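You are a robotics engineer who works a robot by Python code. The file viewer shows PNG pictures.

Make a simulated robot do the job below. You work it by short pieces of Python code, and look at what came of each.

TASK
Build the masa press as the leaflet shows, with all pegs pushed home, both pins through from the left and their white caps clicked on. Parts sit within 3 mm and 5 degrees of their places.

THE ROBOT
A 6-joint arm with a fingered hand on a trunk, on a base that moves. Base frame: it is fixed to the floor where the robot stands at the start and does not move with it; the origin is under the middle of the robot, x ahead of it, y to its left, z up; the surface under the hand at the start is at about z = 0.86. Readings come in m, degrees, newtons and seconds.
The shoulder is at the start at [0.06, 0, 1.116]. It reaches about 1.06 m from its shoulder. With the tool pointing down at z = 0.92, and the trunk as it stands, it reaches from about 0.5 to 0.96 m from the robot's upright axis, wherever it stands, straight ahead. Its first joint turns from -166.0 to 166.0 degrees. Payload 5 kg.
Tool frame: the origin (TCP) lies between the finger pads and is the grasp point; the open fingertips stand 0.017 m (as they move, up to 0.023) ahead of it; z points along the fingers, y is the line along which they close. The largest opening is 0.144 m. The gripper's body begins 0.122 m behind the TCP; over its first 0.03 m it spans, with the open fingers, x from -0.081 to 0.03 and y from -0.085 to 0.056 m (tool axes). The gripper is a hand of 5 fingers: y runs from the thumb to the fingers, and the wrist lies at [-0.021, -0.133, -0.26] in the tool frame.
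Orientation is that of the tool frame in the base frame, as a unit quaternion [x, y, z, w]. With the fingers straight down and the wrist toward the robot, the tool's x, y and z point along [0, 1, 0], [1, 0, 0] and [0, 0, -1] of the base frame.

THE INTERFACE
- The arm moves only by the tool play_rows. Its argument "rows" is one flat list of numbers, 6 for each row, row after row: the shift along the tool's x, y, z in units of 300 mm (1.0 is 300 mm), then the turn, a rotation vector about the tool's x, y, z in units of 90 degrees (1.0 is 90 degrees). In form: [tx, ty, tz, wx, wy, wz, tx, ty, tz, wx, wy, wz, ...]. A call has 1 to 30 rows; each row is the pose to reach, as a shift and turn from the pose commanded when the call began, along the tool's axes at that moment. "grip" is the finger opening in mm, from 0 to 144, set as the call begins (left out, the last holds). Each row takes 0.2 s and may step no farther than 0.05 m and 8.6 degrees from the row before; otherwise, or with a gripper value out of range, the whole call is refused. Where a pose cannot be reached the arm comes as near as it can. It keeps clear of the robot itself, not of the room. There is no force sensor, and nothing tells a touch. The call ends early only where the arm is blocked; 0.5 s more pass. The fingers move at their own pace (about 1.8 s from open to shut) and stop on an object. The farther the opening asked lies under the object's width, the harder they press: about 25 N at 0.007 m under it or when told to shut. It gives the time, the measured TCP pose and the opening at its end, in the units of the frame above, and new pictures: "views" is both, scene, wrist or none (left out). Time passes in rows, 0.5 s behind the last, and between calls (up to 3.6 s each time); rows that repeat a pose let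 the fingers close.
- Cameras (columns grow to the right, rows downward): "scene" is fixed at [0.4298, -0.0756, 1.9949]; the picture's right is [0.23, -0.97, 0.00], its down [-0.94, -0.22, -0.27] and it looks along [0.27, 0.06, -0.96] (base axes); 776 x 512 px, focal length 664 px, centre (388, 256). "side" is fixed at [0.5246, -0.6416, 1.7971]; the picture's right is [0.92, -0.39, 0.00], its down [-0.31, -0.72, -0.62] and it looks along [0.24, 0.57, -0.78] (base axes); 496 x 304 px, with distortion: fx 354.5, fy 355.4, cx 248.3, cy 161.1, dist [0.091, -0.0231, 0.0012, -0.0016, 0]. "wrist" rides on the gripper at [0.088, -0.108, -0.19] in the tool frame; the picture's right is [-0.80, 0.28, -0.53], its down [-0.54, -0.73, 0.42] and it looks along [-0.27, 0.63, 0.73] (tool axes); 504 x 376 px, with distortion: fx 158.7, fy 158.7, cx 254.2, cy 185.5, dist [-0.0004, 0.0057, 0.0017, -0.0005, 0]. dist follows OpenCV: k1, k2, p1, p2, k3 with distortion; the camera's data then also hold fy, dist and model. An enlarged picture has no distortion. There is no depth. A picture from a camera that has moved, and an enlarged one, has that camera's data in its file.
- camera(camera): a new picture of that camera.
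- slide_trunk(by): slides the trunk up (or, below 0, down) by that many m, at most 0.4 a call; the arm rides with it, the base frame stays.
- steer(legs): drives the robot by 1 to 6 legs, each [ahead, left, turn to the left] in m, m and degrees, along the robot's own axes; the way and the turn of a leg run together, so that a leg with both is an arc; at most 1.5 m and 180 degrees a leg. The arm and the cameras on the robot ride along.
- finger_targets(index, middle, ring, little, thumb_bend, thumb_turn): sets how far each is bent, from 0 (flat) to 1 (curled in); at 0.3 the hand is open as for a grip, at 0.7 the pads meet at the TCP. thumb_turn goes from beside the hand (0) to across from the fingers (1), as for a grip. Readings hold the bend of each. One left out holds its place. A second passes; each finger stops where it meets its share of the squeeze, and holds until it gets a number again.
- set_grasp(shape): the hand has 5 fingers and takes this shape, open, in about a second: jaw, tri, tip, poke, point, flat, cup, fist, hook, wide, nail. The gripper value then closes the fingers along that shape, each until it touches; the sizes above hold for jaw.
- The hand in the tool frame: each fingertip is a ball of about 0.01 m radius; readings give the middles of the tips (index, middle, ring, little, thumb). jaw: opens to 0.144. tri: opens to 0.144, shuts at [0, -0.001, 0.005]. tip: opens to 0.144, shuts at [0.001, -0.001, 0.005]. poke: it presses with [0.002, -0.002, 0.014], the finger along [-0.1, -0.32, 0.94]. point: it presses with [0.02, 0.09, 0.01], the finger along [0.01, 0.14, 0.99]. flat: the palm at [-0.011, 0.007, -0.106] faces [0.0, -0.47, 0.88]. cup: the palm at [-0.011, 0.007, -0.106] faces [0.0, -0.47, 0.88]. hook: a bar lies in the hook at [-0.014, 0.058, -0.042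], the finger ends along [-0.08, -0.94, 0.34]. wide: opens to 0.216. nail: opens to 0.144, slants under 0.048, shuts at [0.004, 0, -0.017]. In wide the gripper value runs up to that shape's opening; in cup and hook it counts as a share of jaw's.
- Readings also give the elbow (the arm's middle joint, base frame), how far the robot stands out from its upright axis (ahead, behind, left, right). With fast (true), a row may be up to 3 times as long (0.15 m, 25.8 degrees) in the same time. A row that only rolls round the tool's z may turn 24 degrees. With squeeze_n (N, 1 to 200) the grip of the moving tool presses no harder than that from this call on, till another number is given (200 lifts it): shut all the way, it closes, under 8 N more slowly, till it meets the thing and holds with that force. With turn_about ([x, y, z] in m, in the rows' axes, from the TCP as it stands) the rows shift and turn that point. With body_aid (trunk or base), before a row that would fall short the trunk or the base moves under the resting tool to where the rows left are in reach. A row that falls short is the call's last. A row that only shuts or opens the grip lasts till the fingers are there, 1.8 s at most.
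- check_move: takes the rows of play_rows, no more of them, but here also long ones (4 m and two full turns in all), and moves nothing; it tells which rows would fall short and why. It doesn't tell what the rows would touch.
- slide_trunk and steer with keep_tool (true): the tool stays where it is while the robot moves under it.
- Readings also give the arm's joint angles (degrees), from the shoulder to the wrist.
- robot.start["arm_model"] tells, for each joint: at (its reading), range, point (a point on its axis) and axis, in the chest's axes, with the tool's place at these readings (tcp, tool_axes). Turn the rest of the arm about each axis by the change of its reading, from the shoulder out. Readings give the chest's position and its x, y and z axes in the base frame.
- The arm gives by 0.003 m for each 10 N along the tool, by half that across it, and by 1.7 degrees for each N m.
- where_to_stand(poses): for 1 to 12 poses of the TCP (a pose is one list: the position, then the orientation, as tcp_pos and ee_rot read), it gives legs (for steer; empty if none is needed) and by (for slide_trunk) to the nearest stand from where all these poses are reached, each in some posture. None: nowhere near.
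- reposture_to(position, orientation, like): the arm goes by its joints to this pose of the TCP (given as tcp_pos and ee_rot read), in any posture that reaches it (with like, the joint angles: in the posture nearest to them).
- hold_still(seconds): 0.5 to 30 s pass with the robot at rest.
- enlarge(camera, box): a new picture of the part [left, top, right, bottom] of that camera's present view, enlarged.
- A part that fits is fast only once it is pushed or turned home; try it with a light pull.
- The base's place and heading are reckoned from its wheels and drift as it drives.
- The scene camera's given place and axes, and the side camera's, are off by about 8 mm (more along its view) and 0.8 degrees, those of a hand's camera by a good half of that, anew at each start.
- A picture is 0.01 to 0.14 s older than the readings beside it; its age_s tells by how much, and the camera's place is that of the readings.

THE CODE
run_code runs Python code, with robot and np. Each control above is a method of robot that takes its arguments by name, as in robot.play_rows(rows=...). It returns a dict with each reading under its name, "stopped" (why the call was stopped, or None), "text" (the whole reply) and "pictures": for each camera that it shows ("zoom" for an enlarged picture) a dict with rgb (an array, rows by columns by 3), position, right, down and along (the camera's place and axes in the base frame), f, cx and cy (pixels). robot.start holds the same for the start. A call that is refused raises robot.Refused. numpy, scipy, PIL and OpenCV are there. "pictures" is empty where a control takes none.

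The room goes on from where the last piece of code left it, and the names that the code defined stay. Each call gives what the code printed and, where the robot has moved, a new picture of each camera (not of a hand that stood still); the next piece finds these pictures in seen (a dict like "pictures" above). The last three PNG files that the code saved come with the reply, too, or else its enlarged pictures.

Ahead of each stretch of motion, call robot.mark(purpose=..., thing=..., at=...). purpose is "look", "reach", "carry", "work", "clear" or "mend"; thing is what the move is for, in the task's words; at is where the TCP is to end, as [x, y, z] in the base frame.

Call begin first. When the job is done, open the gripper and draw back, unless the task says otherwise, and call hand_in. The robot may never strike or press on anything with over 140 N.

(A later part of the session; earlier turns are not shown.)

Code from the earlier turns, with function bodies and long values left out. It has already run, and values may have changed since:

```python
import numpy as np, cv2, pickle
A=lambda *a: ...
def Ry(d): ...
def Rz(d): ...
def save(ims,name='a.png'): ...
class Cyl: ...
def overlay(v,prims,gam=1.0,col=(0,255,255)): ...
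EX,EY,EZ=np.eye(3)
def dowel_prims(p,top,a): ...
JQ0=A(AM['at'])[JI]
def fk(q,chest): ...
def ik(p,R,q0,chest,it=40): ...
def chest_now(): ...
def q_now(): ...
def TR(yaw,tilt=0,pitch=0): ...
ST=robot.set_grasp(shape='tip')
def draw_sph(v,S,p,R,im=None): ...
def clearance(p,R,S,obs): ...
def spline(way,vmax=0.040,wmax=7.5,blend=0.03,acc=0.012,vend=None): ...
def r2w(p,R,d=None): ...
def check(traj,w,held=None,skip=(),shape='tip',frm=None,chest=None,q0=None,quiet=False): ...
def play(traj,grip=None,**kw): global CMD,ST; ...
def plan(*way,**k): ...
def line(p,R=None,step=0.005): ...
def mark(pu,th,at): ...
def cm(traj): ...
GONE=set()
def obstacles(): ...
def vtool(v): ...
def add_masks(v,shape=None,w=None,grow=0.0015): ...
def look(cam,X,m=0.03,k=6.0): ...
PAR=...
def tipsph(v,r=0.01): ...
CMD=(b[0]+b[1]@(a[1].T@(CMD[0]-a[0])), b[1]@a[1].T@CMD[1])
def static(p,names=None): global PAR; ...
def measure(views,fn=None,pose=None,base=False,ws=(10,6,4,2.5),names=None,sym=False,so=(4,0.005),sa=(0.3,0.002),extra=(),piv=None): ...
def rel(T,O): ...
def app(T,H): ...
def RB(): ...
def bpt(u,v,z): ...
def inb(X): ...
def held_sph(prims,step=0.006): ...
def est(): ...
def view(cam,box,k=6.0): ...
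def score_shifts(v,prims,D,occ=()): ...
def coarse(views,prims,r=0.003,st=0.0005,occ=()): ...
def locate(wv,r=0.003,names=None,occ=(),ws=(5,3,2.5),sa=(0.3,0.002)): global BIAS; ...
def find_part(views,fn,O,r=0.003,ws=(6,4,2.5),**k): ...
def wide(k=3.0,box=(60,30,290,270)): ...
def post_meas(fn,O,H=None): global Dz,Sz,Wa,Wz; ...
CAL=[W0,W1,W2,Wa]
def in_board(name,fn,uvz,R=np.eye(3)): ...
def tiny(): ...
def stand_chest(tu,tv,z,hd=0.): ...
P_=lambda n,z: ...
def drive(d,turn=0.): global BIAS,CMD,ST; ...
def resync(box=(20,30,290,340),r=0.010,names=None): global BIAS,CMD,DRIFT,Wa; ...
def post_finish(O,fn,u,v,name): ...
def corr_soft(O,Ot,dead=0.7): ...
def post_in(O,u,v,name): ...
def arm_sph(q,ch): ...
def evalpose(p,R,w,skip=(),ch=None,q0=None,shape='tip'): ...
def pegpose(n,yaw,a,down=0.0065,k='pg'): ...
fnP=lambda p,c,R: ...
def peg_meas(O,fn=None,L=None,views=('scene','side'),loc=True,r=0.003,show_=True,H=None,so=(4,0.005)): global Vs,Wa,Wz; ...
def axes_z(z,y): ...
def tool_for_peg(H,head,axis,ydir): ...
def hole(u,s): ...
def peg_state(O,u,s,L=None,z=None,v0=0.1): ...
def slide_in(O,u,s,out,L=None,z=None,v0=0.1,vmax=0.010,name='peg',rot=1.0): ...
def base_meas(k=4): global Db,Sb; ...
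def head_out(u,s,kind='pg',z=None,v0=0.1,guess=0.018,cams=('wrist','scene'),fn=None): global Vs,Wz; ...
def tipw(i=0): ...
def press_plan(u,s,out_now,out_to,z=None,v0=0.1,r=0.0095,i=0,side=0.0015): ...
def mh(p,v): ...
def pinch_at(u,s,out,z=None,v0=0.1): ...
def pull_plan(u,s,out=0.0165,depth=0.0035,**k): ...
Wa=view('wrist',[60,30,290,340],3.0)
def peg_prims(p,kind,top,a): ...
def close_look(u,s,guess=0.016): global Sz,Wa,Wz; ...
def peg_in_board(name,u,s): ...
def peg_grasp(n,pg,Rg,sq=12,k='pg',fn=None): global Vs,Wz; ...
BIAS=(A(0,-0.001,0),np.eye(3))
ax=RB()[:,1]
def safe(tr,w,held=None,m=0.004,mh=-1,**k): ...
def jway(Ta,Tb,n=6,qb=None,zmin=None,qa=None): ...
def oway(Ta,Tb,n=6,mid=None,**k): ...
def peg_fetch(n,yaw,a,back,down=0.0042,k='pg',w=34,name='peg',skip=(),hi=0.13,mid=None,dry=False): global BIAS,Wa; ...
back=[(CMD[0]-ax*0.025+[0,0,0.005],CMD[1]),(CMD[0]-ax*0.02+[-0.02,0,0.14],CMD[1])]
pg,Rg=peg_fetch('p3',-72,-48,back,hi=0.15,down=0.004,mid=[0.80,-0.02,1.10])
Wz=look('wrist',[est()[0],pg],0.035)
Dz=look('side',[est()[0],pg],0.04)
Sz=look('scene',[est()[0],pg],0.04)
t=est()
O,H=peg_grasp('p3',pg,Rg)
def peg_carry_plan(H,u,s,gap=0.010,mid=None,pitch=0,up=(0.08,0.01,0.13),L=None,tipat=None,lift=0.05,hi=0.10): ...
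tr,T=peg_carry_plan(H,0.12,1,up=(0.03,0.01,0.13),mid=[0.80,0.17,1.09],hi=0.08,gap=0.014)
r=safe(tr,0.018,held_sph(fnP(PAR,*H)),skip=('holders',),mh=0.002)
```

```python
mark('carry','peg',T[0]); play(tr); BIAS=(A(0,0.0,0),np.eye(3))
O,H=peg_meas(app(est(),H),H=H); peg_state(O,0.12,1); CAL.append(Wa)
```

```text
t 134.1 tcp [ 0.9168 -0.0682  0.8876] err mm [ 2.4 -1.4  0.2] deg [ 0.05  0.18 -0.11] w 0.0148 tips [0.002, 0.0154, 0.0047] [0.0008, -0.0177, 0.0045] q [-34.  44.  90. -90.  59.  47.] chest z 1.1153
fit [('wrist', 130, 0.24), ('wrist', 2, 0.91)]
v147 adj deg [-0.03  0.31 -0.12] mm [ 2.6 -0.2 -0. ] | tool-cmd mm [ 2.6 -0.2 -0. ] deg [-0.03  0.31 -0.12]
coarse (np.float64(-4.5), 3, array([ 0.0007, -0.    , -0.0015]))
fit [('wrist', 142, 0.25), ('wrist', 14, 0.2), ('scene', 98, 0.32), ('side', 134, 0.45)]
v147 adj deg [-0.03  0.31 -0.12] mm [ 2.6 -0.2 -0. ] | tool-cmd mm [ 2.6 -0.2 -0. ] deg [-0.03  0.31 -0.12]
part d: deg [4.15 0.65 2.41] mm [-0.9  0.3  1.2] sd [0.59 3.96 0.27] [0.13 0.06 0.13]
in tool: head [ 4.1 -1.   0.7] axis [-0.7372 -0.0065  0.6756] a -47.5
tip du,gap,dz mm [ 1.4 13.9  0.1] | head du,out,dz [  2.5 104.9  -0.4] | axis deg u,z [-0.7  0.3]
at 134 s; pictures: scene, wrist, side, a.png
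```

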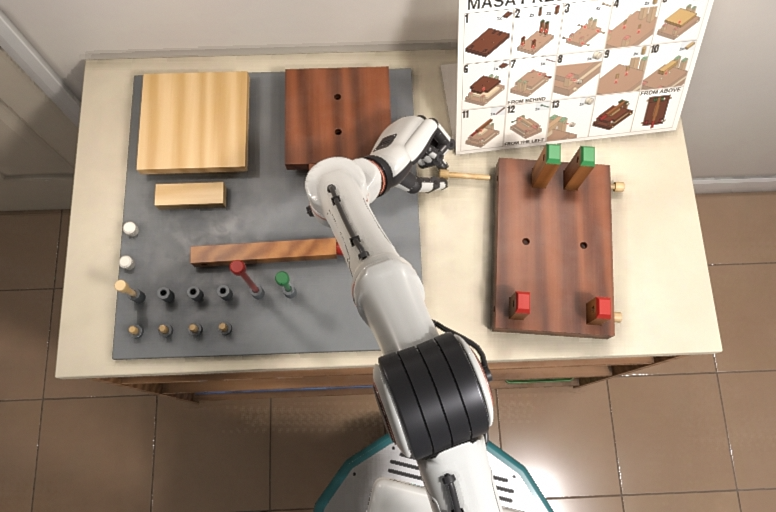

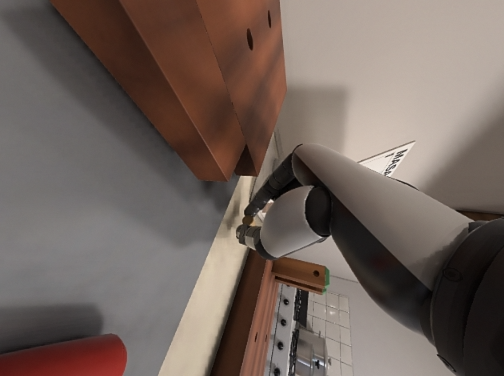

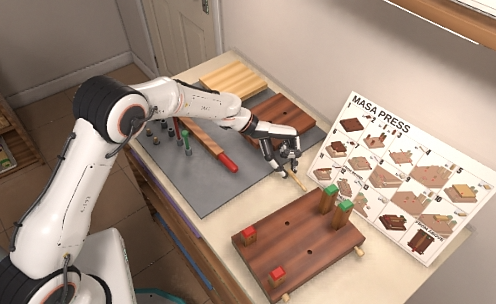

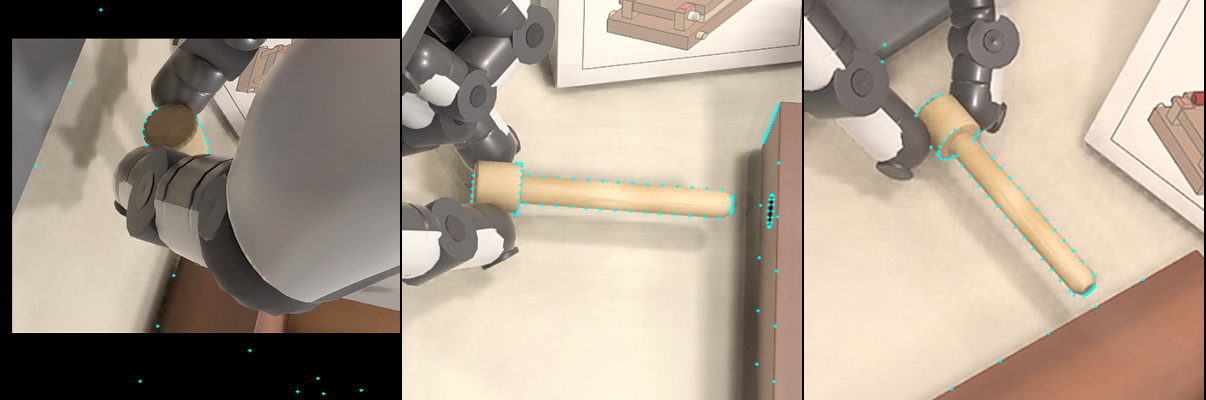

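```python
slide_in(O,0.12,1,0.0152,rot=0.6); base_meas()
def close_look(u,s,guess=0.016,cams=('scene','side')):
    c=bpt(u,s*0.11,-PAR['sh_d']); vs=[look(k,c,0.02) for k in cams]
    for v in vs: v.masks=[]
    R=axes_z(-s*RB()[:,1],RB()[:,0]); c0=bpt(u,s*(0.1+guess),-PAR['sh_d']); D=s*RB()[:,1]*np.arange(-0.002,0.008,0.0003)[:,None]
    sc=sum(score_shifts(v,fnP(PAR,c0,R),D,static(PAR)) for v in vs); c0=c0+D[sc.argmax()]
    O=measure(vs,fnP,(c0,R),ws=(3,2.5),so=(0.5,0.0005)); b=inb(O[0]); print('OUT %.1f du %.1f dz %.1f'%((s*b[1]-0.1)*1e3,(b[0]-u)*1e3,(b[2]+PAR['sh_d'])*1e3))
    save([overlay(v.around(c,0.02,400),static(PAR)+fnP(PAR,*O),0.6) for v in vs],'a.png'); return s*b[1]-0.1
close_look(0.12,1); peg_in_board('pegLf',0.12,1)
```

```text
t 137.1 tcp [ 0.9271 -0.1544  0.8887] err mm [0.9 1.3 0.9] deg [-0.21  0.12 -0.18] w 0.015 tips [0.002, 0.0163, 0.0041] [0.0016, -0.0167, 0.0048] q [-26.  39.  98. -96.  51.  52.] chest z 1.1152
base moved mm,mm,deg [ 0.01 -0.03  0.02]
fit [('scene', 126, 0.49), ('side', 135, 0.5)]
part d: deg [0.14 0.02 0.06] mm [-0.   0.2  0.2] sd [0.43 0.5  0.43] [0.19 0.08 0.31]
OUT 18.4 du -0.0 dz 0.2
at 137 s; pictures: scene, wrist, side, a.png
```

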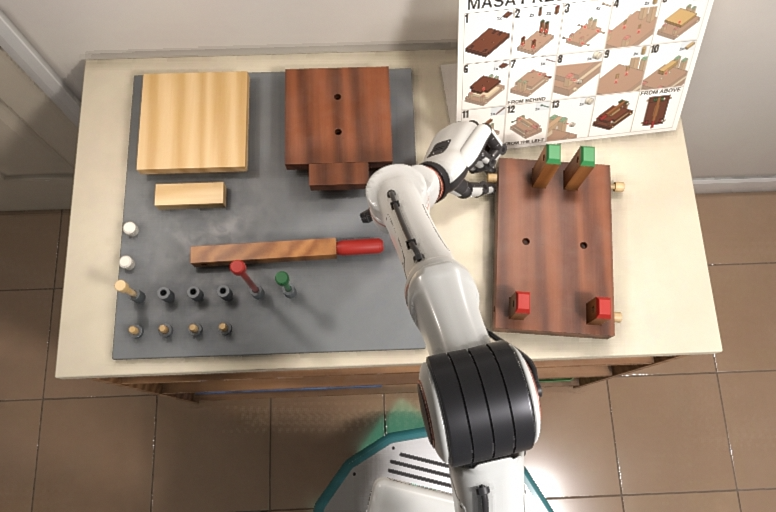

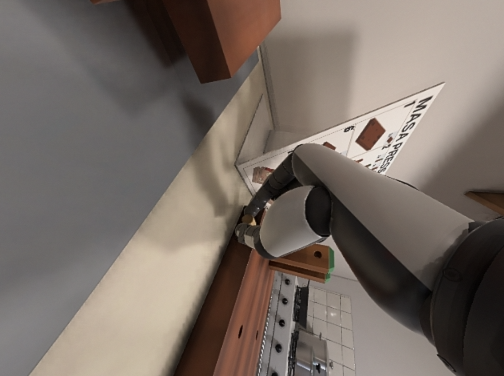

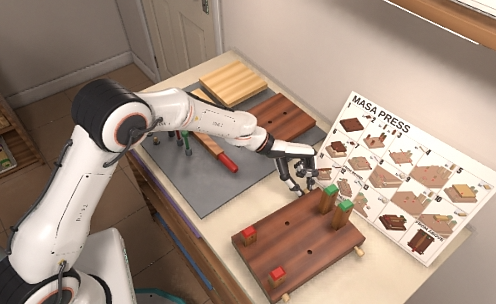

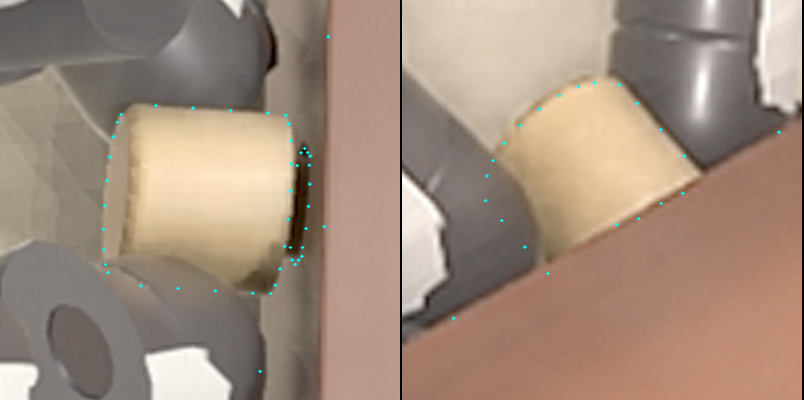

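```python
def finish_press(u,s,out,bias,to=0.0148,name='peg'):
    global BIAS
    ax=-s*RB()[:,1]; BIAS=(A(bias),np.eye(3)); mark('work',name,CMD[0])
    play([(CMD[0]-ax*0.003,CMD[1])]*2,grip=26,squeeze_n=200)
    tr,pe=press_plan(u,s,out,to); tr=tr+spline([tr[-1],(pe,CMD[1])],vmax=0.003,acc=0.003); check(tr,0.026); mark('work',name,pe); play(tr)
    base_meas(); return close_look(u,s)
finish_press(0.12,1,0.0184,(0.0018,-0.0002,0.0003))
```

```text
t 138.0 tcp [ 0.9269 -0.1547  0.8885] err mm [ 1.2 -2.   0.7] deg [-0.43  0.12 -0.36] w 0.022 tips [0.0005, 0.0199, 0.0059] [0.0022, -0.0214, 0.0039] q [-26.  39.  98. -96.  51.  52.] chest z 1.1153
rows 7 | hand [('pegLf', 0, 6), ('base', 5, 0), ('table', 14, 0), ('leaflet', 17, 1)] | held [] | ik bad [] | q end [-28.  37. 101. -97.  52.  55.] max dq [1. 1. 2. 1. 1. 1.] min|q5| 51.0
t 139.9 tcp [ 0.9056 -0.1419  0.8894] err mm [0.3 2.  0.6] deg [-0.29  0.21  0.3 ] w 0.0282 tips [0.001, 0.0218, 0.0052] [0.0002, -0.0247, 0.0037] q [-28.  37. 101. -96.  52.  54.] chest z 1.1153
base moved mm,mm,deg [-0.    0.02 -0.01]
fit [('scene', 121, 0.52), ('side', 144, 0.52)]
part d: deg [-0.03 -0.01 -0.12] mm [-0.7  0.8  0.1] sd [0.49 0.5  0.48] [0.2  0.27 0.41]
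OUT 15.2 du -0.5 dz 0.1
at 140 s; pictures: scene, wrist, side, a.png
```

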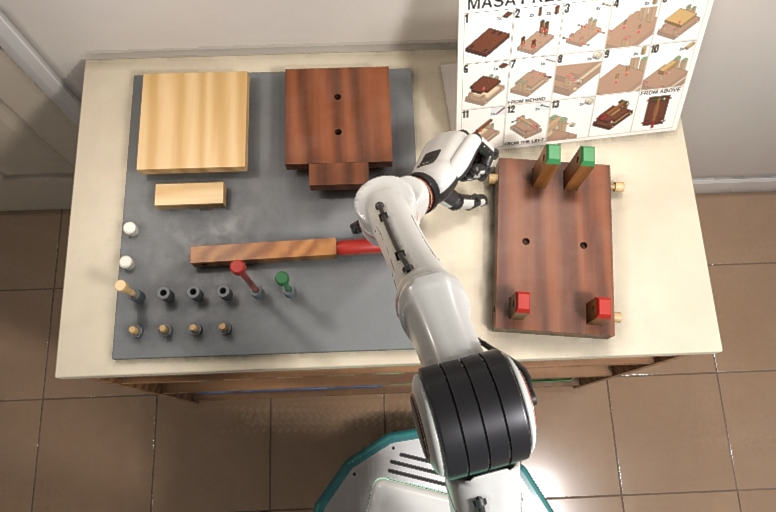

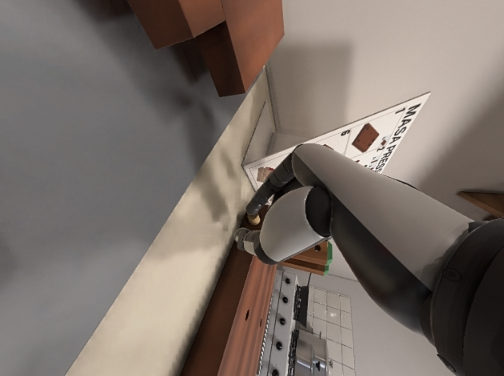

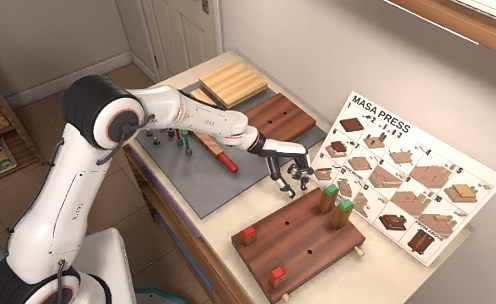

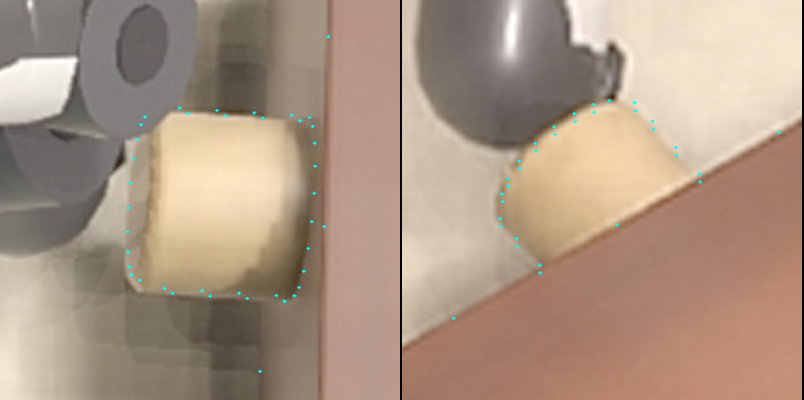

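```python
ax=-RB()[:,1]
back=[(CMD[0]-ax*0.02+[0,0,0.01],CMD[1]),(CMD[0]-ax*0.03+[-0.02,0,0.12],CMD[1])]
pg,Rg=peg_fetch('p1',-58,-50,back,hi=0.12,down=0.0037,mid=[0.76,0.18,1.10])
O,H=peg_grasp('p1',pg,Rg)
tr,T=peg_carry_plan(H,-0.12,1,up=(0.03,0.0,0.12),mid=[0.73,0.17,1.12],hi=0.10,gap=0.014,pitch=5)
r=safe(tr,0.018,held_sph(fnP(PAR,*H)),skip=('holders',),mh=0.002); print(r[3]['rpin'],r[2]['rpin'],r[2]['gpin']); cm(tr)
```

```text
rows 24 | hand [('pegLf', 3, 0), ('p1', 16, 23), ('table', 16, 0), ('base', 19, 0)] | held [] | ik bad [] | q end [-85.  48.  75. -89.  95. 157.] max dq [4. 5. 2. 3. 4. 8.] min|q5| 52.0
t 145.9 tcp [0.5754 0.3896 0.9807] err mm [ 1.6 -2.1 -2.4] deg [-0.03  0.27  0.02] w 0.035 tips [0.0004, 0.0271, 0.0065] [0.0002, -0.0284, 0.0042] q [-84.  47.  76. -88.  94. 157.] chest z 1.117
fit [('wrist', 580, 0.23)]
v159 adj deg [-0.38  0.07 -0.04] mm [ 0.8  1.9 -2.4] | tool-cmd mm [ 0.8  1.9 -2.4] deg [-0.38  0.07 -0.04]
t 146.7 tcp [0.5727 0.3886 0.9618] err mm [-0.3 -1.2 -1.7] deg [-0.13  0.25 -0.02] w 0.035 tips [0.0004, 0.0271, 0.0065] [0.0002, -0.0284, 0.0042] q [-85.  49.  76. -88.  93. 159.] chest z 1.1171
t 148.0 tcp [0.5727 0.3887 0.9622] err mm [-0.3 -1.1 -1.3] deg [-0.03  0.27  0.02] w 0.0121 tips [0.0009, 0.015, 0.0056] [-0.0002, -0.0185, 0.0051] q [-84.  49.  76. -88.  93. 159.] chest z 1.1171
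fit [('wrist', 578, 0.2), ('wrist', 57, 0.26)]
v160 adj deg [ 0.   -0.03 -0.01] mm [-0.3 -0.   1. ] | tool-cmd mm [ 0.6  1.9 -1.4] deg [-0.38  0.04 -0.05]
fit [('wrist', 589, 0.2), ('wrist', 66, 0.25), ('scene', 123, 0.24), ('side', 330, 0.28)]
v160 adj deg [ 0.01 -0.03 -0.  ] mm [-0.3 -0.   1. ] | tool-cmd mm [ 0.5  1.8 -1.4] deg [-0.37  0.04 -0.04]
part d: deg [-0.31 -0.61 -0.  ] mm [-1.   0.8 -0.4] sd [0.78 0.28 1.5 ] [0.17 0.2  0.33]
axis [-0.7594  0.0052  0.6506] tips below the top mm [2.1, 2.5] off axis [1.1, 0.1]
rows 23 | hand [('mat', 5, 21), ('table', 12, 21)] | held [('mat', 5, 0), ('base', 14, 22), ('table', 15, 0), ('postRL', 37, 22)] | ik bad [] | q end [-46.  19. 129. -88.  60.  63.] max dq [ 3.  4.  6.  2.  3. 10.] min|q5| 60.0
(0.05071130795994123, 8) (0.07570911882692662, 6) (0.0851214639027863, 21)
every row is in reach
fingertips at the last pose, as now bent (base frame): [[0.694, -0.102, 0.882], [0.673, -0.062, 0.953], [0.672, -0.073, 0.977], [0.674, -0.079, 0.993], [0.66, -0.107, 0.887]]
at 148 s; pictures: scene, wrist, side, a.png
```

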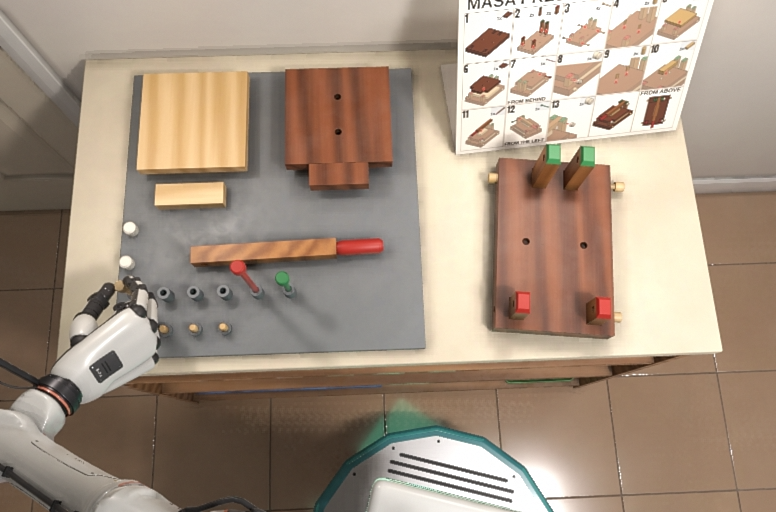

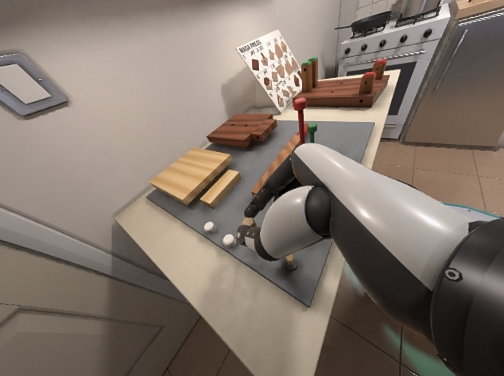

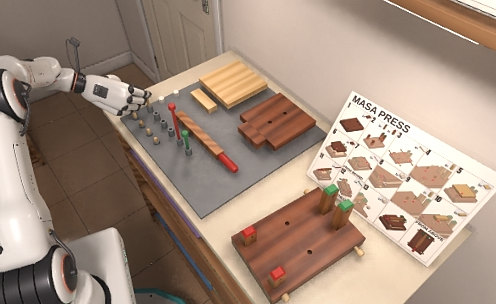

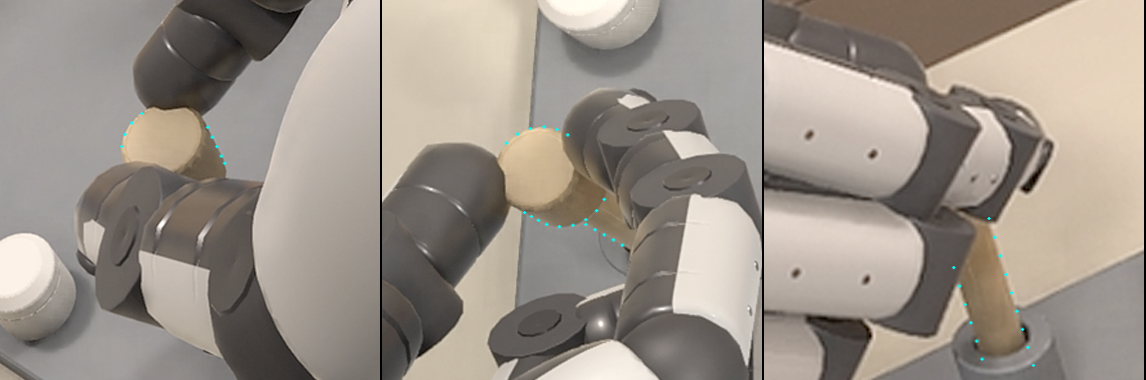

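```python
mark('mend','peg',CMD[0]-[0,0,0.002]); play([CMD],grip=24,squeeze_n=200)
pg=est()[0]-[0,0,0.0022]
O,H=peg_grasp('p1',pg,Rg)
tr,T=peg_carry_plan(H,-0.12,1,up=(0.03,0.0,0.12),mid=[0.73,0.17,1.12],hi=0.10,gap=0.012,pitch=0)
r=safe(tr,0.018,held_sph(fnP(PAR,*H)),skip=('holders',),mh=0.002)
```

```text
t 149.5 tcp [0.5727 0.3887 0.9622] err mm [-0.3 -1.1 -1.3] deg [-0.13  0.25 -0.02] w 0.0243 tips [0.0009, 0.0222, 0.0059] [0.0002, -0.0232, 0.0042] q [-84.  49.  76. -88.  93. 159.] chest z 1.1171
t 150.2 tcp [0.5733 0.3901 0.9594] err mm [ 0.3  0.3 -1.9] deg [-0.13  0.25 -0.02] w 0.0245 tips [0.0009, 0.0222, 0.0059] [0.0002, -0.0232, 0.0042] q [-85.  49.  76. -88.  93. 159.] chest z 1.1171
t 151.5 tcp [0.5734 0.3901 0.9595] err mm [ 0.4  0.3 -1.8] deg [-0.03  0.27  0.02] w 0.0156 tips [0.0015, 0.0156, 0.0062] [-0.0005, -0.0173, 0.0028] q [-85.  49.  76. -88.  93. 159.] chest z 1.1171
fit [('wrist', 579, 0.21), ('wrist', 50, 0.24)]
v164 adj deg [0.01 0.01 0.01] mm [-0.6  0.6 -0. ] | tool-cmd mm [-0.   2.5 -1.4] deg [-0.37  0.05 -0.04]
fit [('wrist', 592, 0.2), ('wrist', 63, 0.23), ('scene', 132, 0.23), ('side', 330, 0.29)]
v164 adj deg [0.01 0.02 0.01] mm [-0.7  0.6  0. ] | tool-cmd mm [-0.1  2.5 -1.3] deg [-0.37  0.06 -0.04]
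part d: deg [ 0.4  -0.48 -0.  ] mm [-0.8 -0.2  0.1] sd [0.68 0.25 1.5 ] [0.12 0.17 0.29]
axis [-0.7563 -0.0064  0.6542] tips below the top mm [4.5, 4.0] off axis [2.1, -1.8]
rows 23 | hand [('mat', 8, 21), ('table', 14, 22)] | held [('mat', 6, 0), ('base', 12, 22), ('table', 16, 22), ('postRL', 35, 22)] | ik bad [] | q end [-47.  19. 132. -96.  62.  72.] max dq [3. 5. 6. 2. 3. 9.] min|q5| 62.0
at 152 s; pictures: scene, wrist, side, a.png
```

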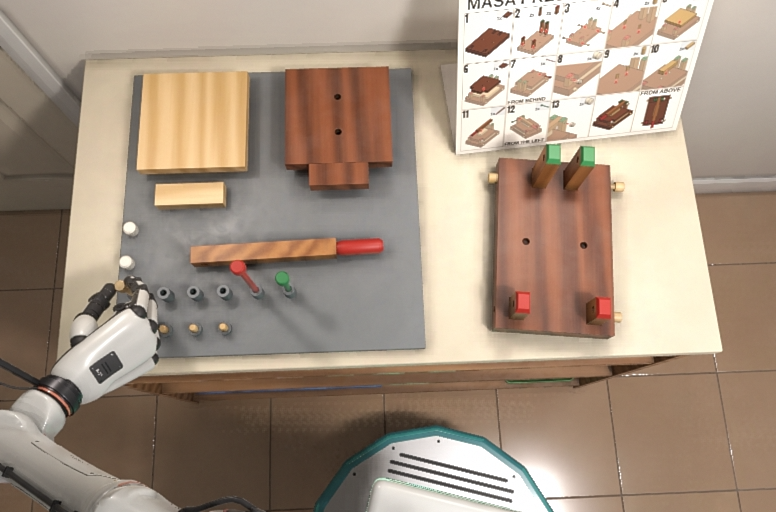

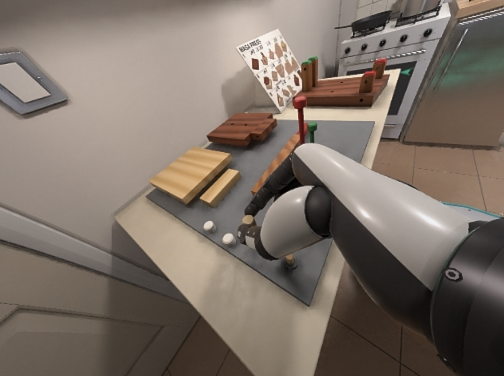

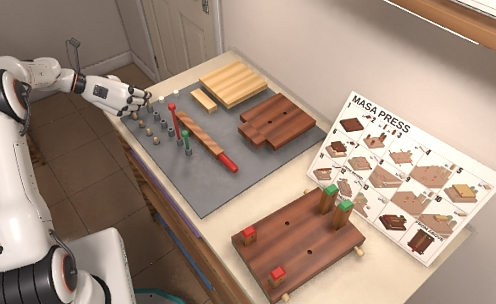

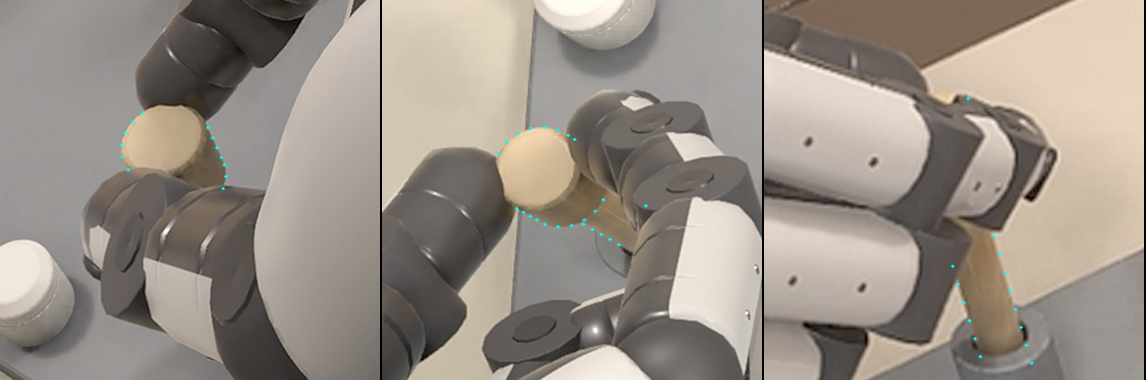

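```python
mark('carry','peg',T[0]); play(tr); BIAS=(A(0,0.0,0),np.eye(3))
O,H=peg_meas(app(est(),H),H=H); peg_state(O,-0.12,1); CAL.append(Wa)
```

```text
t 156.6 tcp [ 0.6768 -0.1077  0.8881] err mm [ 0.1 -0.8  0.1] deg [-0.2   0.27 -0.  ] w 0.0146 tips [0.0014, 0.0162, 0.0051] [0.0004, -0.0185, 0.0037] q [-47.  18. 132. -95.  62.  71.] chest z 1.1157
fit [('wrist', 221, 0.23), ('wrist', 4, 0.6)]
v168 adj deg [-0.12  0.33  0.04] mm [-0.2  0.6  1.1] | tool-cmd mm [-0.2  0.6  1.1] deg [-0.12  0.33  0.04]
coarse (np.float64(0.0), 0, array([-0.    , -0.    , -0.0015]))
fit [('wrist', 233, 0.24), ('wrist', 16, 0.39), ('scene', 148, 0.53), ('side', 173, 0.3)]
v168 adj deg [-0.12  0.32  0.04] mm [-0.2  0.6  1.1] | tool-cmd mm [-0.2  0.6  1.1] deg [-0.12  0.32  0.04]
part d: deg [0.06 0.02 0.28] mm [-0.5 -0.1  0.6] sd [0.71 3.95 0.13] [0.14 0.07 0.15]
in tool: head [ 4.2 -0.5  2.3] axis [-0.7556 -0.0015  0.655 ] a -49.1
tip du,gap,dz mm [-0.1 12.6  0.3] | head du,out,dz [ -0.6 103.6   0.2] | axis deg u,z [0.3 0. ]
at 157 s; pictures: scene, wrist, side, a.png
```

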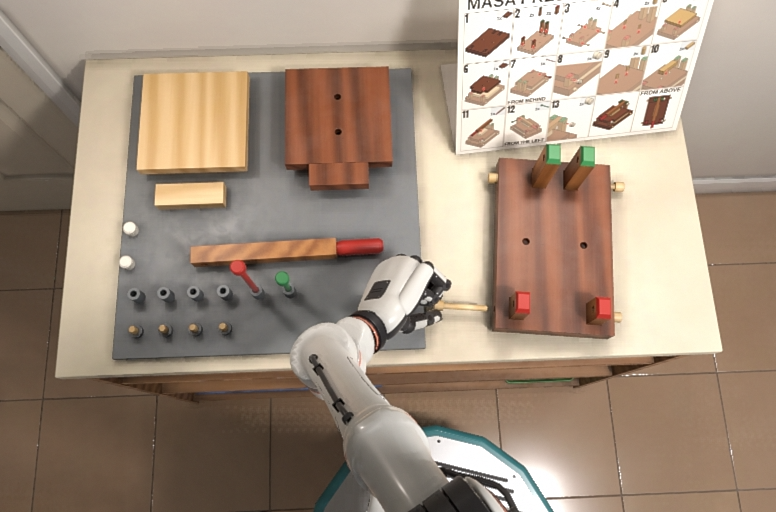

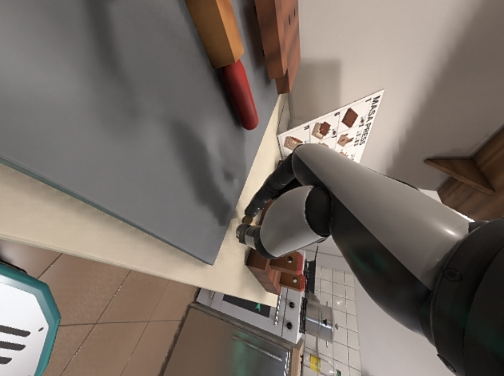

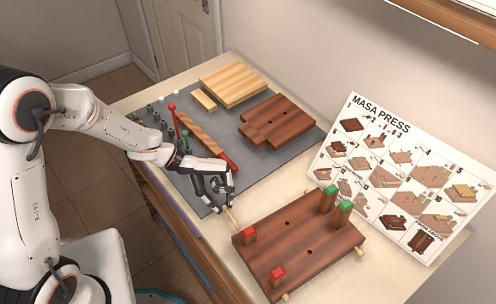

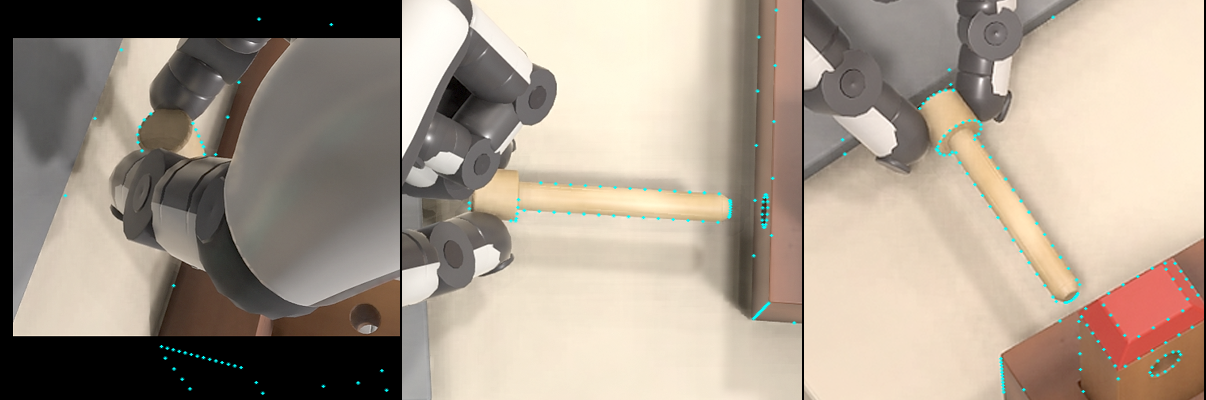

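```python
ax=-RB()[:,1]; safe(line(CMD[0]+ax*0.086,step=0.02),0.018,m=-0.003)
slide_in(O,-0.12,1,0.0160); base_meas(); out=close_look(-0.12,1); peg_in_board('pegLn',-0.12,1)
if out>0.0168: finish_press(-0.12,1,out,(-0.0002,0.0,0.0008),to=0.0158)
```

```text
rows 5 | hand [('base', 3, 4), ('table', 14, 0), ('mat', 19, 0), ('postRL', 21, 4)] | held [] | ik bad [] | q end [ -36.   14.  140. -106.   55.   77.] max dq [3. 1. 2. 2. 1. 2.] min|q5| 55.0
t 159.4 tcp [ 0.6916 -0.1934  0.89  ] err mm [ 0.8 -0.   2.2] deg [-0.13  0.35 -0.03] w 0.0155 tips [0.0008, 0.0159, 0.0057] [0.0003, -0.017, 0.0031] q [ -36.   14.  140. -105.   55.   76.] chest z 1.1157
base moved mm,mm,deg [-0.   -0.02  0.  ]
fit [('scene', 140, 0.58), ('side', 135, 0.39)]
part d: deg [ 0.08  0.01 -0.02] mm [0.5 0.  0.1] sd [0.45 0.5  0.48] [0.27 0.11 0.34]
OUT 18.2 du 0.5 dz 0.1
t 160.4 tcp [ 0.6919 -0.1928  0.888 ] err mm [ 1.6 -2.4  0.2] deg [-0.3   0.21  0.1 ] w 0.0238 tips [0.0014, 0.0204, 0.0058] [0.0013, -0.0226, 0.0035] q [ -36.   14.  140. -105.   55.   76.] chest z 1.1157
rows 7 | hand [('pegLn', 0, 6), ('base', 6, 0), ('table', 14, 0), ('postRL', 23, 0)] | held [] | ik bad [] | q end [ -40.   12.  142. -103.   57.   77.] max dq [2. 1. 1. 1. 1. 1.] min|q5| 55.0
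t 162.3 tcp [ 0.6709 -0.1808  0.889 ] err mm [1.  1.5 0. ] deg [-0.06  0.39  0.3 ] w 0.0256 tips [0.0012, 0.0219, 0.0061] [0.0003, -0.0242, 0.0036] q [ -39.   12.  142. -103.   56.   76.] chest z 1.1157
base moved mm,mm,deg [-0.   -0.01  0.01]
fit [('scene', 147, 0.67), ('side', 149, 0.38)]
part d: deg [-0.04 -0.01  0.02] mm [0.4 0.3 0.3] sd [0.5  0.5  0.48] [0.15 0.28 0.45]
OUT 15.7 du 0.4 dz 0.3
at 162 s; pictures: scene, wrist, side, a.png
```

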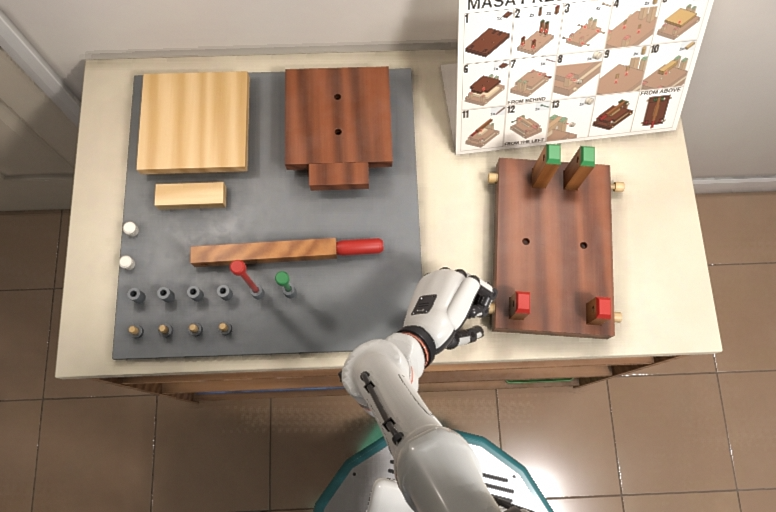

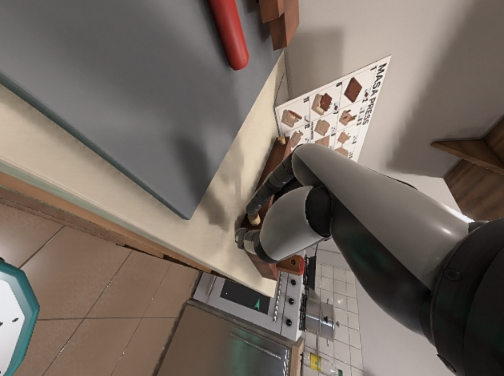

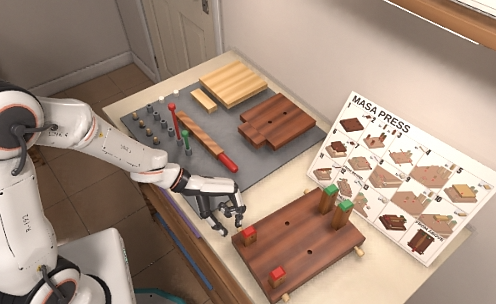

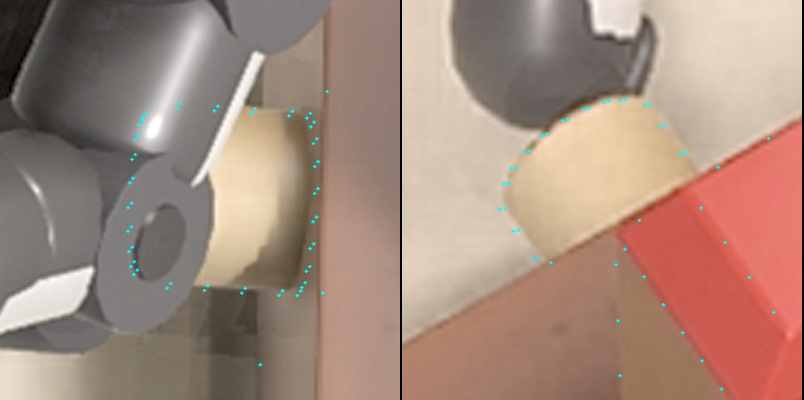

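```python
fnD=lambda p,c,R:dowel_prims(p,c,R[:,2])
for n in('d1','d2'):
    for yaw in (15,35):
        p_,R_=pegpose(n,yaw,20,0.004,'dw'); print(n,yaw,evalpose(p_,R_,0.026,skip=(n,)))
for s in(1,-1): print(evalpose(bpt(0,s*0.05,0.02),TR(10,20),0.026))
back=[(CMD[0]-ax*0.02+[0,0,0.01],CMD[1]),(CMD[0]-ax*0.03+[-0.0,0,0.10],CMD[1])]
peg_fetch('d2',25,20,back,k='dw',w=26,down=0.004,hi=0.12,mid=[0.56,0.12,1.13],dry=True)
```

```text
d1 15 [-81  51  67 -68  82  55] ok hand holders 7 arm mat 232
d1 35 [-80  43  82 -68  61  54] ok hand holders 7 arm mat 236
d2 15 [-79  44  80 -68  76  60] ok hand holders 7 arm d1 223
d2 35 [-78  36  93 -70  56  59] ok hand holders 7 arm rpin 220
[ -9  13 125 -84  18  62] ok hand base 5 arm postRL 157
[  4  15 123 -79   8  52] ok hand base 5 arm postRL 156
rows 21 | hand [('pegLn', 3, 0), ('d2', 15, 20), ('table', 16, 0), ('base', 19, 0)] | held [] | ik bad [] | q end [-79.  38.  86. -69.  67.  57.] max dq [5. 5. 6. 5. 5. 9.] min|q5| 56.0
at 162 s; pictures: none, as the robot has not moved
```

```python
for s in(1,-1):
    for yaw in(-20,-40,-60): print(s,yaw,evalpose(bpt(0,s*0.05,0.02),TR(yaw,20),0.026,skip=('base',)))
for yaw in(-20,0): p_,R_=pegpose('d2',yaw,20,0.004,'dw'); print(yaw,evalpose(p_,R_,0.026,skip=('d2',)))
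pg,Rg=peg_fetch('d2',5,20,back,k='dw',w=24,down=0.004,hi=0.12,mid=[0.54,0.12,1.13],name='dowel')
tiny()
```

```text
1 -20 [-16  20 115 -75  47  65] ok hand postGL 33 arm postRL 177
1 -40 [-18  27 105 -70  65  67] ok hand postGL 27 arm postRL 195
1 -60 [-17  34  94 -67  82  69] ok hand postGL 29 arm postGL 185
-1 -20 [ -4  20 115 -76  38  62] ok hand postGR 30 arm postRL 155
-1 -40 [ -7  26 106 -71  57  64] ok hand postGR 27 arm postGL 163
-1 -60 [ -8  33  95 -68  75  66] ok hand postGR 33 arm postGL 135
-20 [-76  60  52 -72 113  59] ok hand holders 7 arm d1 212
0 [-78  50  69 -69  91  60] ok hand holders 4 arm d1 217
rows 21 | hand [('pegLn', 3, 0), ('d2', 15, 20), ('table', 16, 0), ('base', 19, 0)] | held [] | ik bad [] | q end [-79.  46.  72. -69.  88.  58.] max dq [6. 6. 7. 5. 7. 9.] min|q5| 56.0
t 166.9 tcp [0.5315 0.3315 0.9165] err mm [-0.6 -0.4 -1.5] deg [-0.62  0.11 -0.03] w 0.0246 tips [-0.0003, 0.0232, 0.0053] [0.0004, -0.0235, 0.0041] q [-78.  46.  72. -69.  88.  58.] chest z 1.1145
fit [('wrist', 539, 0.26)]
v180 adj deg [-0.5   0.2  -0.06] mm [0.1 2.6 1. ] | tool-cmd mm [0.1 2.6 1. ] deg [-0.5   0.2  -0.06]
at 167 s; pictures: scene, wrist, side
```

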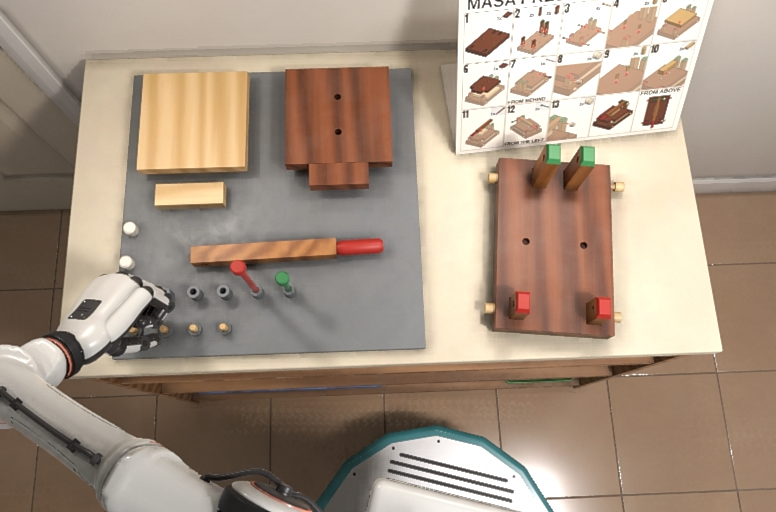

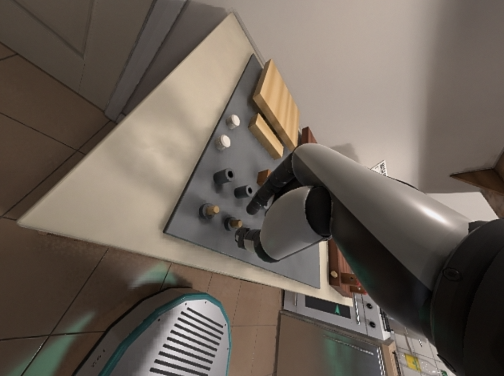

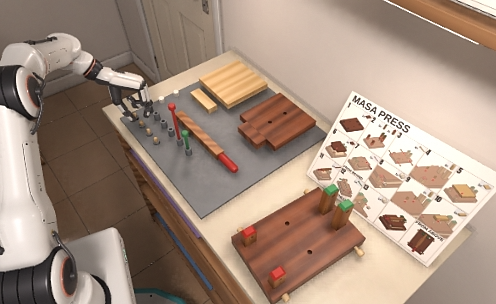

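```python
def dowel_grasp(n,pg,Rg,sq=10):
    global Wa,Wz,Vs
    tr=plan((pg-BIAS[0],Rg),vmax=0.012); play(tr); play([CMD],grip=3,squeeze_n=sq); GONE.add(n)
    O0=(A(PAR[n+'_x'],PAR[n+'_y'],PAR['dw_z']),axes_z(-EZ,Rg[:,1])); pts=[O0[0],O0[0]-[0,0,0.025]]
    Wa=view('wrist',[60,30,290,340],3.0); Wz=look('wrist',pts,0.018); Vs=[look(c,pts,0.025) for c in('scene','side')]; locate([Wa,Wz])
    O=measure([Wa,Wz]+Vs,fnD,O0,ws=(5,3,2.5),piv=O0[0],so=(1.5,0.0015)); H=rel(vtool(Wz),O)
    print('axis',H[1][:,2],'tips below the top mm',[round(float((A(ST['fingertips'][i])-H[0])@H[1][:,2])*1000,1) for i in(0,4)],'off axis',[round(float((A(ST['fingertips'][i])-H[0])@H[1][:,0])*1000,1) for i in(0,4)])
    save([overlay(v.around(O[0]-[0,0,0.01],0.028,380),fnD(PAR,*O),0.7) for v in [Wz]+Vs],'a.png'); return O,H
O,H=dowel_grasp('d2',pg,Rg)
```

```text
t 167.9 tcp [0.5324 0.3276 0.8932] err mm [ 0.5 -1.7 -1.8] deg [-0.48  0.27 -0.14] w 0.0246 tips [-0.0003, 0.0232, 0.0053] [0.0004, -0.0235, 0.0041] q [-78.  47.  74. -68.  85.  60.] chest z 1.1145
t 169.4 tcp [0.5325 0.3275 0.8934] err mm [ 0.6 -1.8 -1.6] deg [-0.48  0.11 -0.11] w 0.0098 tips [0.0031, 0.0127, 0.0049] [-0.0005, -0.0141, 0.0033] q [-78.  47.  74. -68.  85.  61.] chest z 1.1145
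fit [('wrist', 419, 0.27), ('wrist', 59, 0.54)]
v181 adj deg [0.07 0.11 0.04] mm [-0.4  2.9  1.5] | tool-cmd mm [ 0.2  1.1 -0.1] deg [-0.41  0.21 -0.07]
fit [('wrist', 425, 0.27), ('wrist', 66, 0.54), ('scene', 145, 0.29), ('side', 425, 0.33)]
v181 adj deg [0.07 0.11 0.04] mm [-0.4  2.9  1.5] | tool-cmd mm [ 0.2  1.1 -0.1] deg [-0.41  0.21 -0.07]
part d: deg [-0.11  0.05  0.  ] mm [0.7 0.2 0.7] sd [1.36 1.32 1.5 ] [0.35 0.3  0.25]
axis [0.3466 0.0032 0.938 ] tips below the top mm [6.8, 4.0] off axis [1.3, -1.5]
at 169 s; pictures: scene, wrist, side, a.png
```

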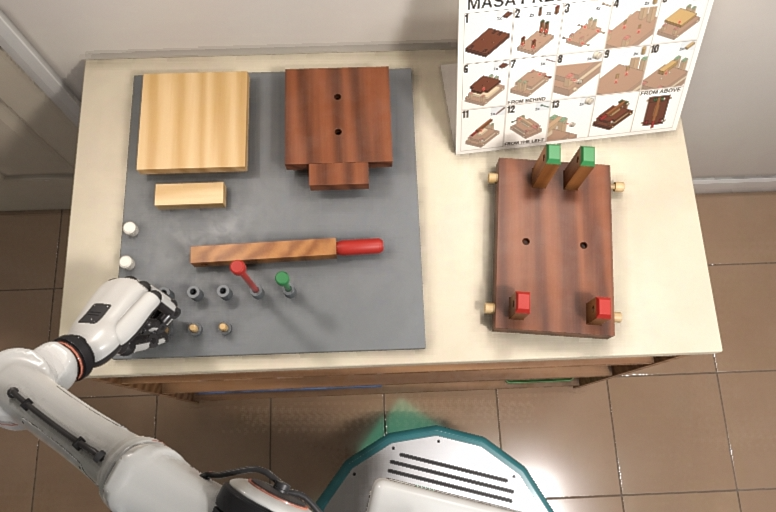

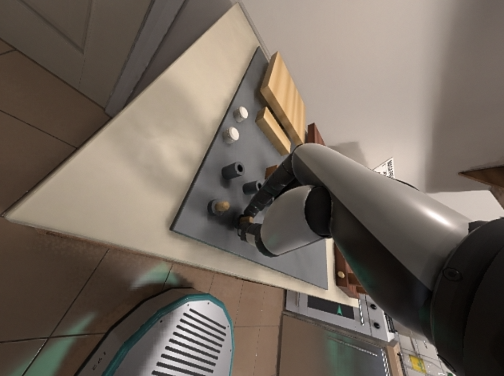

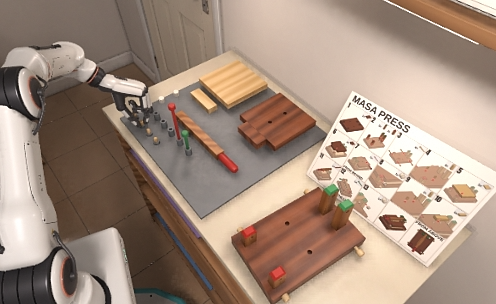

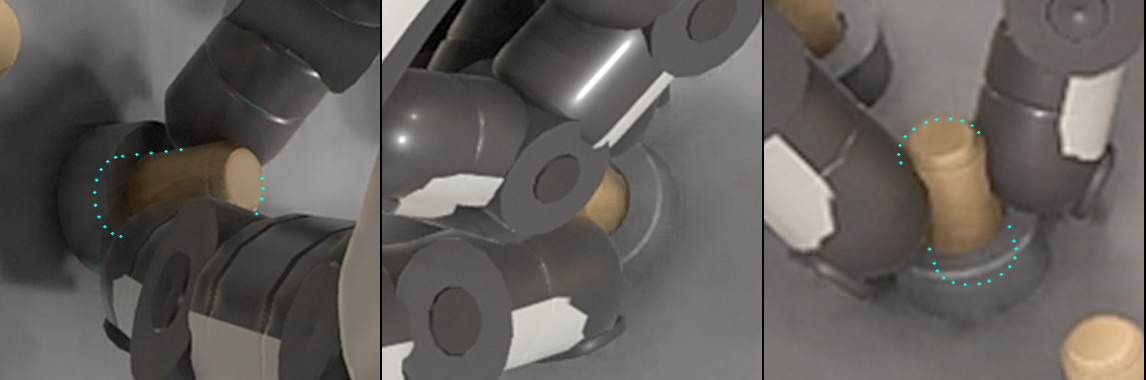

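```python
PAR['dw_ch']=0.0018
def dowel_prims(p,top,a): return [Cyl(top,a,p['dw_r'],p['dw_L'],n=10,ch=p['dw_ch'],lim=(.15,.85))]
def dowel_carry(H,at,yaw,mid,gap=0.006,up=(0,0,0.11),hi=0.09):
    T=tool_for_peg(H,at+[0,0,PAR['dw_L']+gap],-EZ,Rz(yaw)@EX)
    way=[(CMD[0]+[0,0,0.03],CMD[1])]+oway((CMD[0]+A(up),CMD[1]),(T[0]+[0,0,hi],T[1]),mid=mid)+[T]
    return plan(*way,vmax=0.048,wmax=8.2,blend=0.025),T
tr,T=dowel_carry(H,bpt(0,0.05,0),-25,[0.70,0.08,1.12],up=(0.01,0,0.13))
r=safe(tr,0.012,held_sph(fnD(PAR,*H)),skip=('holders',),mh=0.002); print(r[2]['rpin'],r[3]['rpin'])
mark('carry','dowel',T[0]); play(tr); BIAS=(A(0,-0.0005,0),np.eye(3))
def dowel_meas(H,at,extra=(),cams=('scene','side')):
    global Wa,Wz,Vs
    O=app(est(),H); pts=[O[0],at]; Wa=view('wrist',[60,30,290,340],3.0); Wz=look('wrist',pts,0.018); Vs=[look(c,pts,0.025) for c in cams]
    t=locate([Wa,Wz]); O=app(t,H)
    for v in [Wz]+Vs: add_masks(v,grow=0.0003)
    O=find_part([Wa,Wz]+Vs,fnD,O,r=0.0018,ws=(4,3,2.5),so=(2,0.0015),extra=extra); b=O[0]+O[1][:,2]*PAR['dw_L']
    print('foot - hole mm (board axes)',np.round((b-at)@RB()*1000,1),'tilt deg',np.round(np.degrees((RB().T@O[1][:,2])[:2]),1))
    save([overlay(v.around((O[0]+at)/2,0.026,400),static(PAR)+fnD(PAR,*O),0.6) for v in [Wz]+Vs],'a.png'); return O,rel(vtool(Wz),O)
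O,H=dowel_meas(H,bpt(0,0.05,0))
```

```text
rows 23 | hand [('mat', 14, 0), ('base', 15, 22), ('table', 24, 0), ('rpin', 28, 7)] | held [('mat', 5, 0), ('base', 6, 22), ('table', 15, 0), ('rpin', 20, 7)] | ik bad [] | q end [-17.  21. 112. -72.  53.  63.] max dq [5. 4. 4. 2. 5. 5.] min|q5| 53.0
(0.028068635150483568, 7) (0.02024690893707731, 7)
t 175.1 tcp [ 0.8192 -0.2367  0.9303] err mm [-0.2  0.3  0.7] deg [-0.17  0.14  0.12] w 0.0088 tips [0.0013, 0.0127, 0.0057] [0.0006, -0.0134, 0.0044] q [-17.  21. 112. -72.  53.  63.] chest z 1.116
fit [('wrist', 225, 0.36), ('wrist', 17, 0.43)]
v185 adj deg [-0.25  0.21  0.17] mm [0.5 1.2 2. ] | tool-cmd mm [0.5 0.7 2. ] deg [-0.25  0.21  0.17]
fit [('wrist', 242, 0.38), ('wrist', 36, 0.47), ('scene', 16, 0.24), ('side', 84, 0.3)]
v185 adj deg [-0.25  0.22  0.16] mm [0.5 1.2 2. ] | tool-cmd mm [0.5 0.7 2. ] deg [-0.25  0.22  0.16]
part d: deg [ 1.52  0.09 -0.01] mm [-0.1 -0.  -0.4] sd [1.38 0.99 2.  ] [0.33 0.5  0.21]
foot - hole mm (board axes) [1.2 1.7 7.6] tilt deg [-0.1  1.3]
at 175 s; pictures: scene, wrist, side, a.png
```

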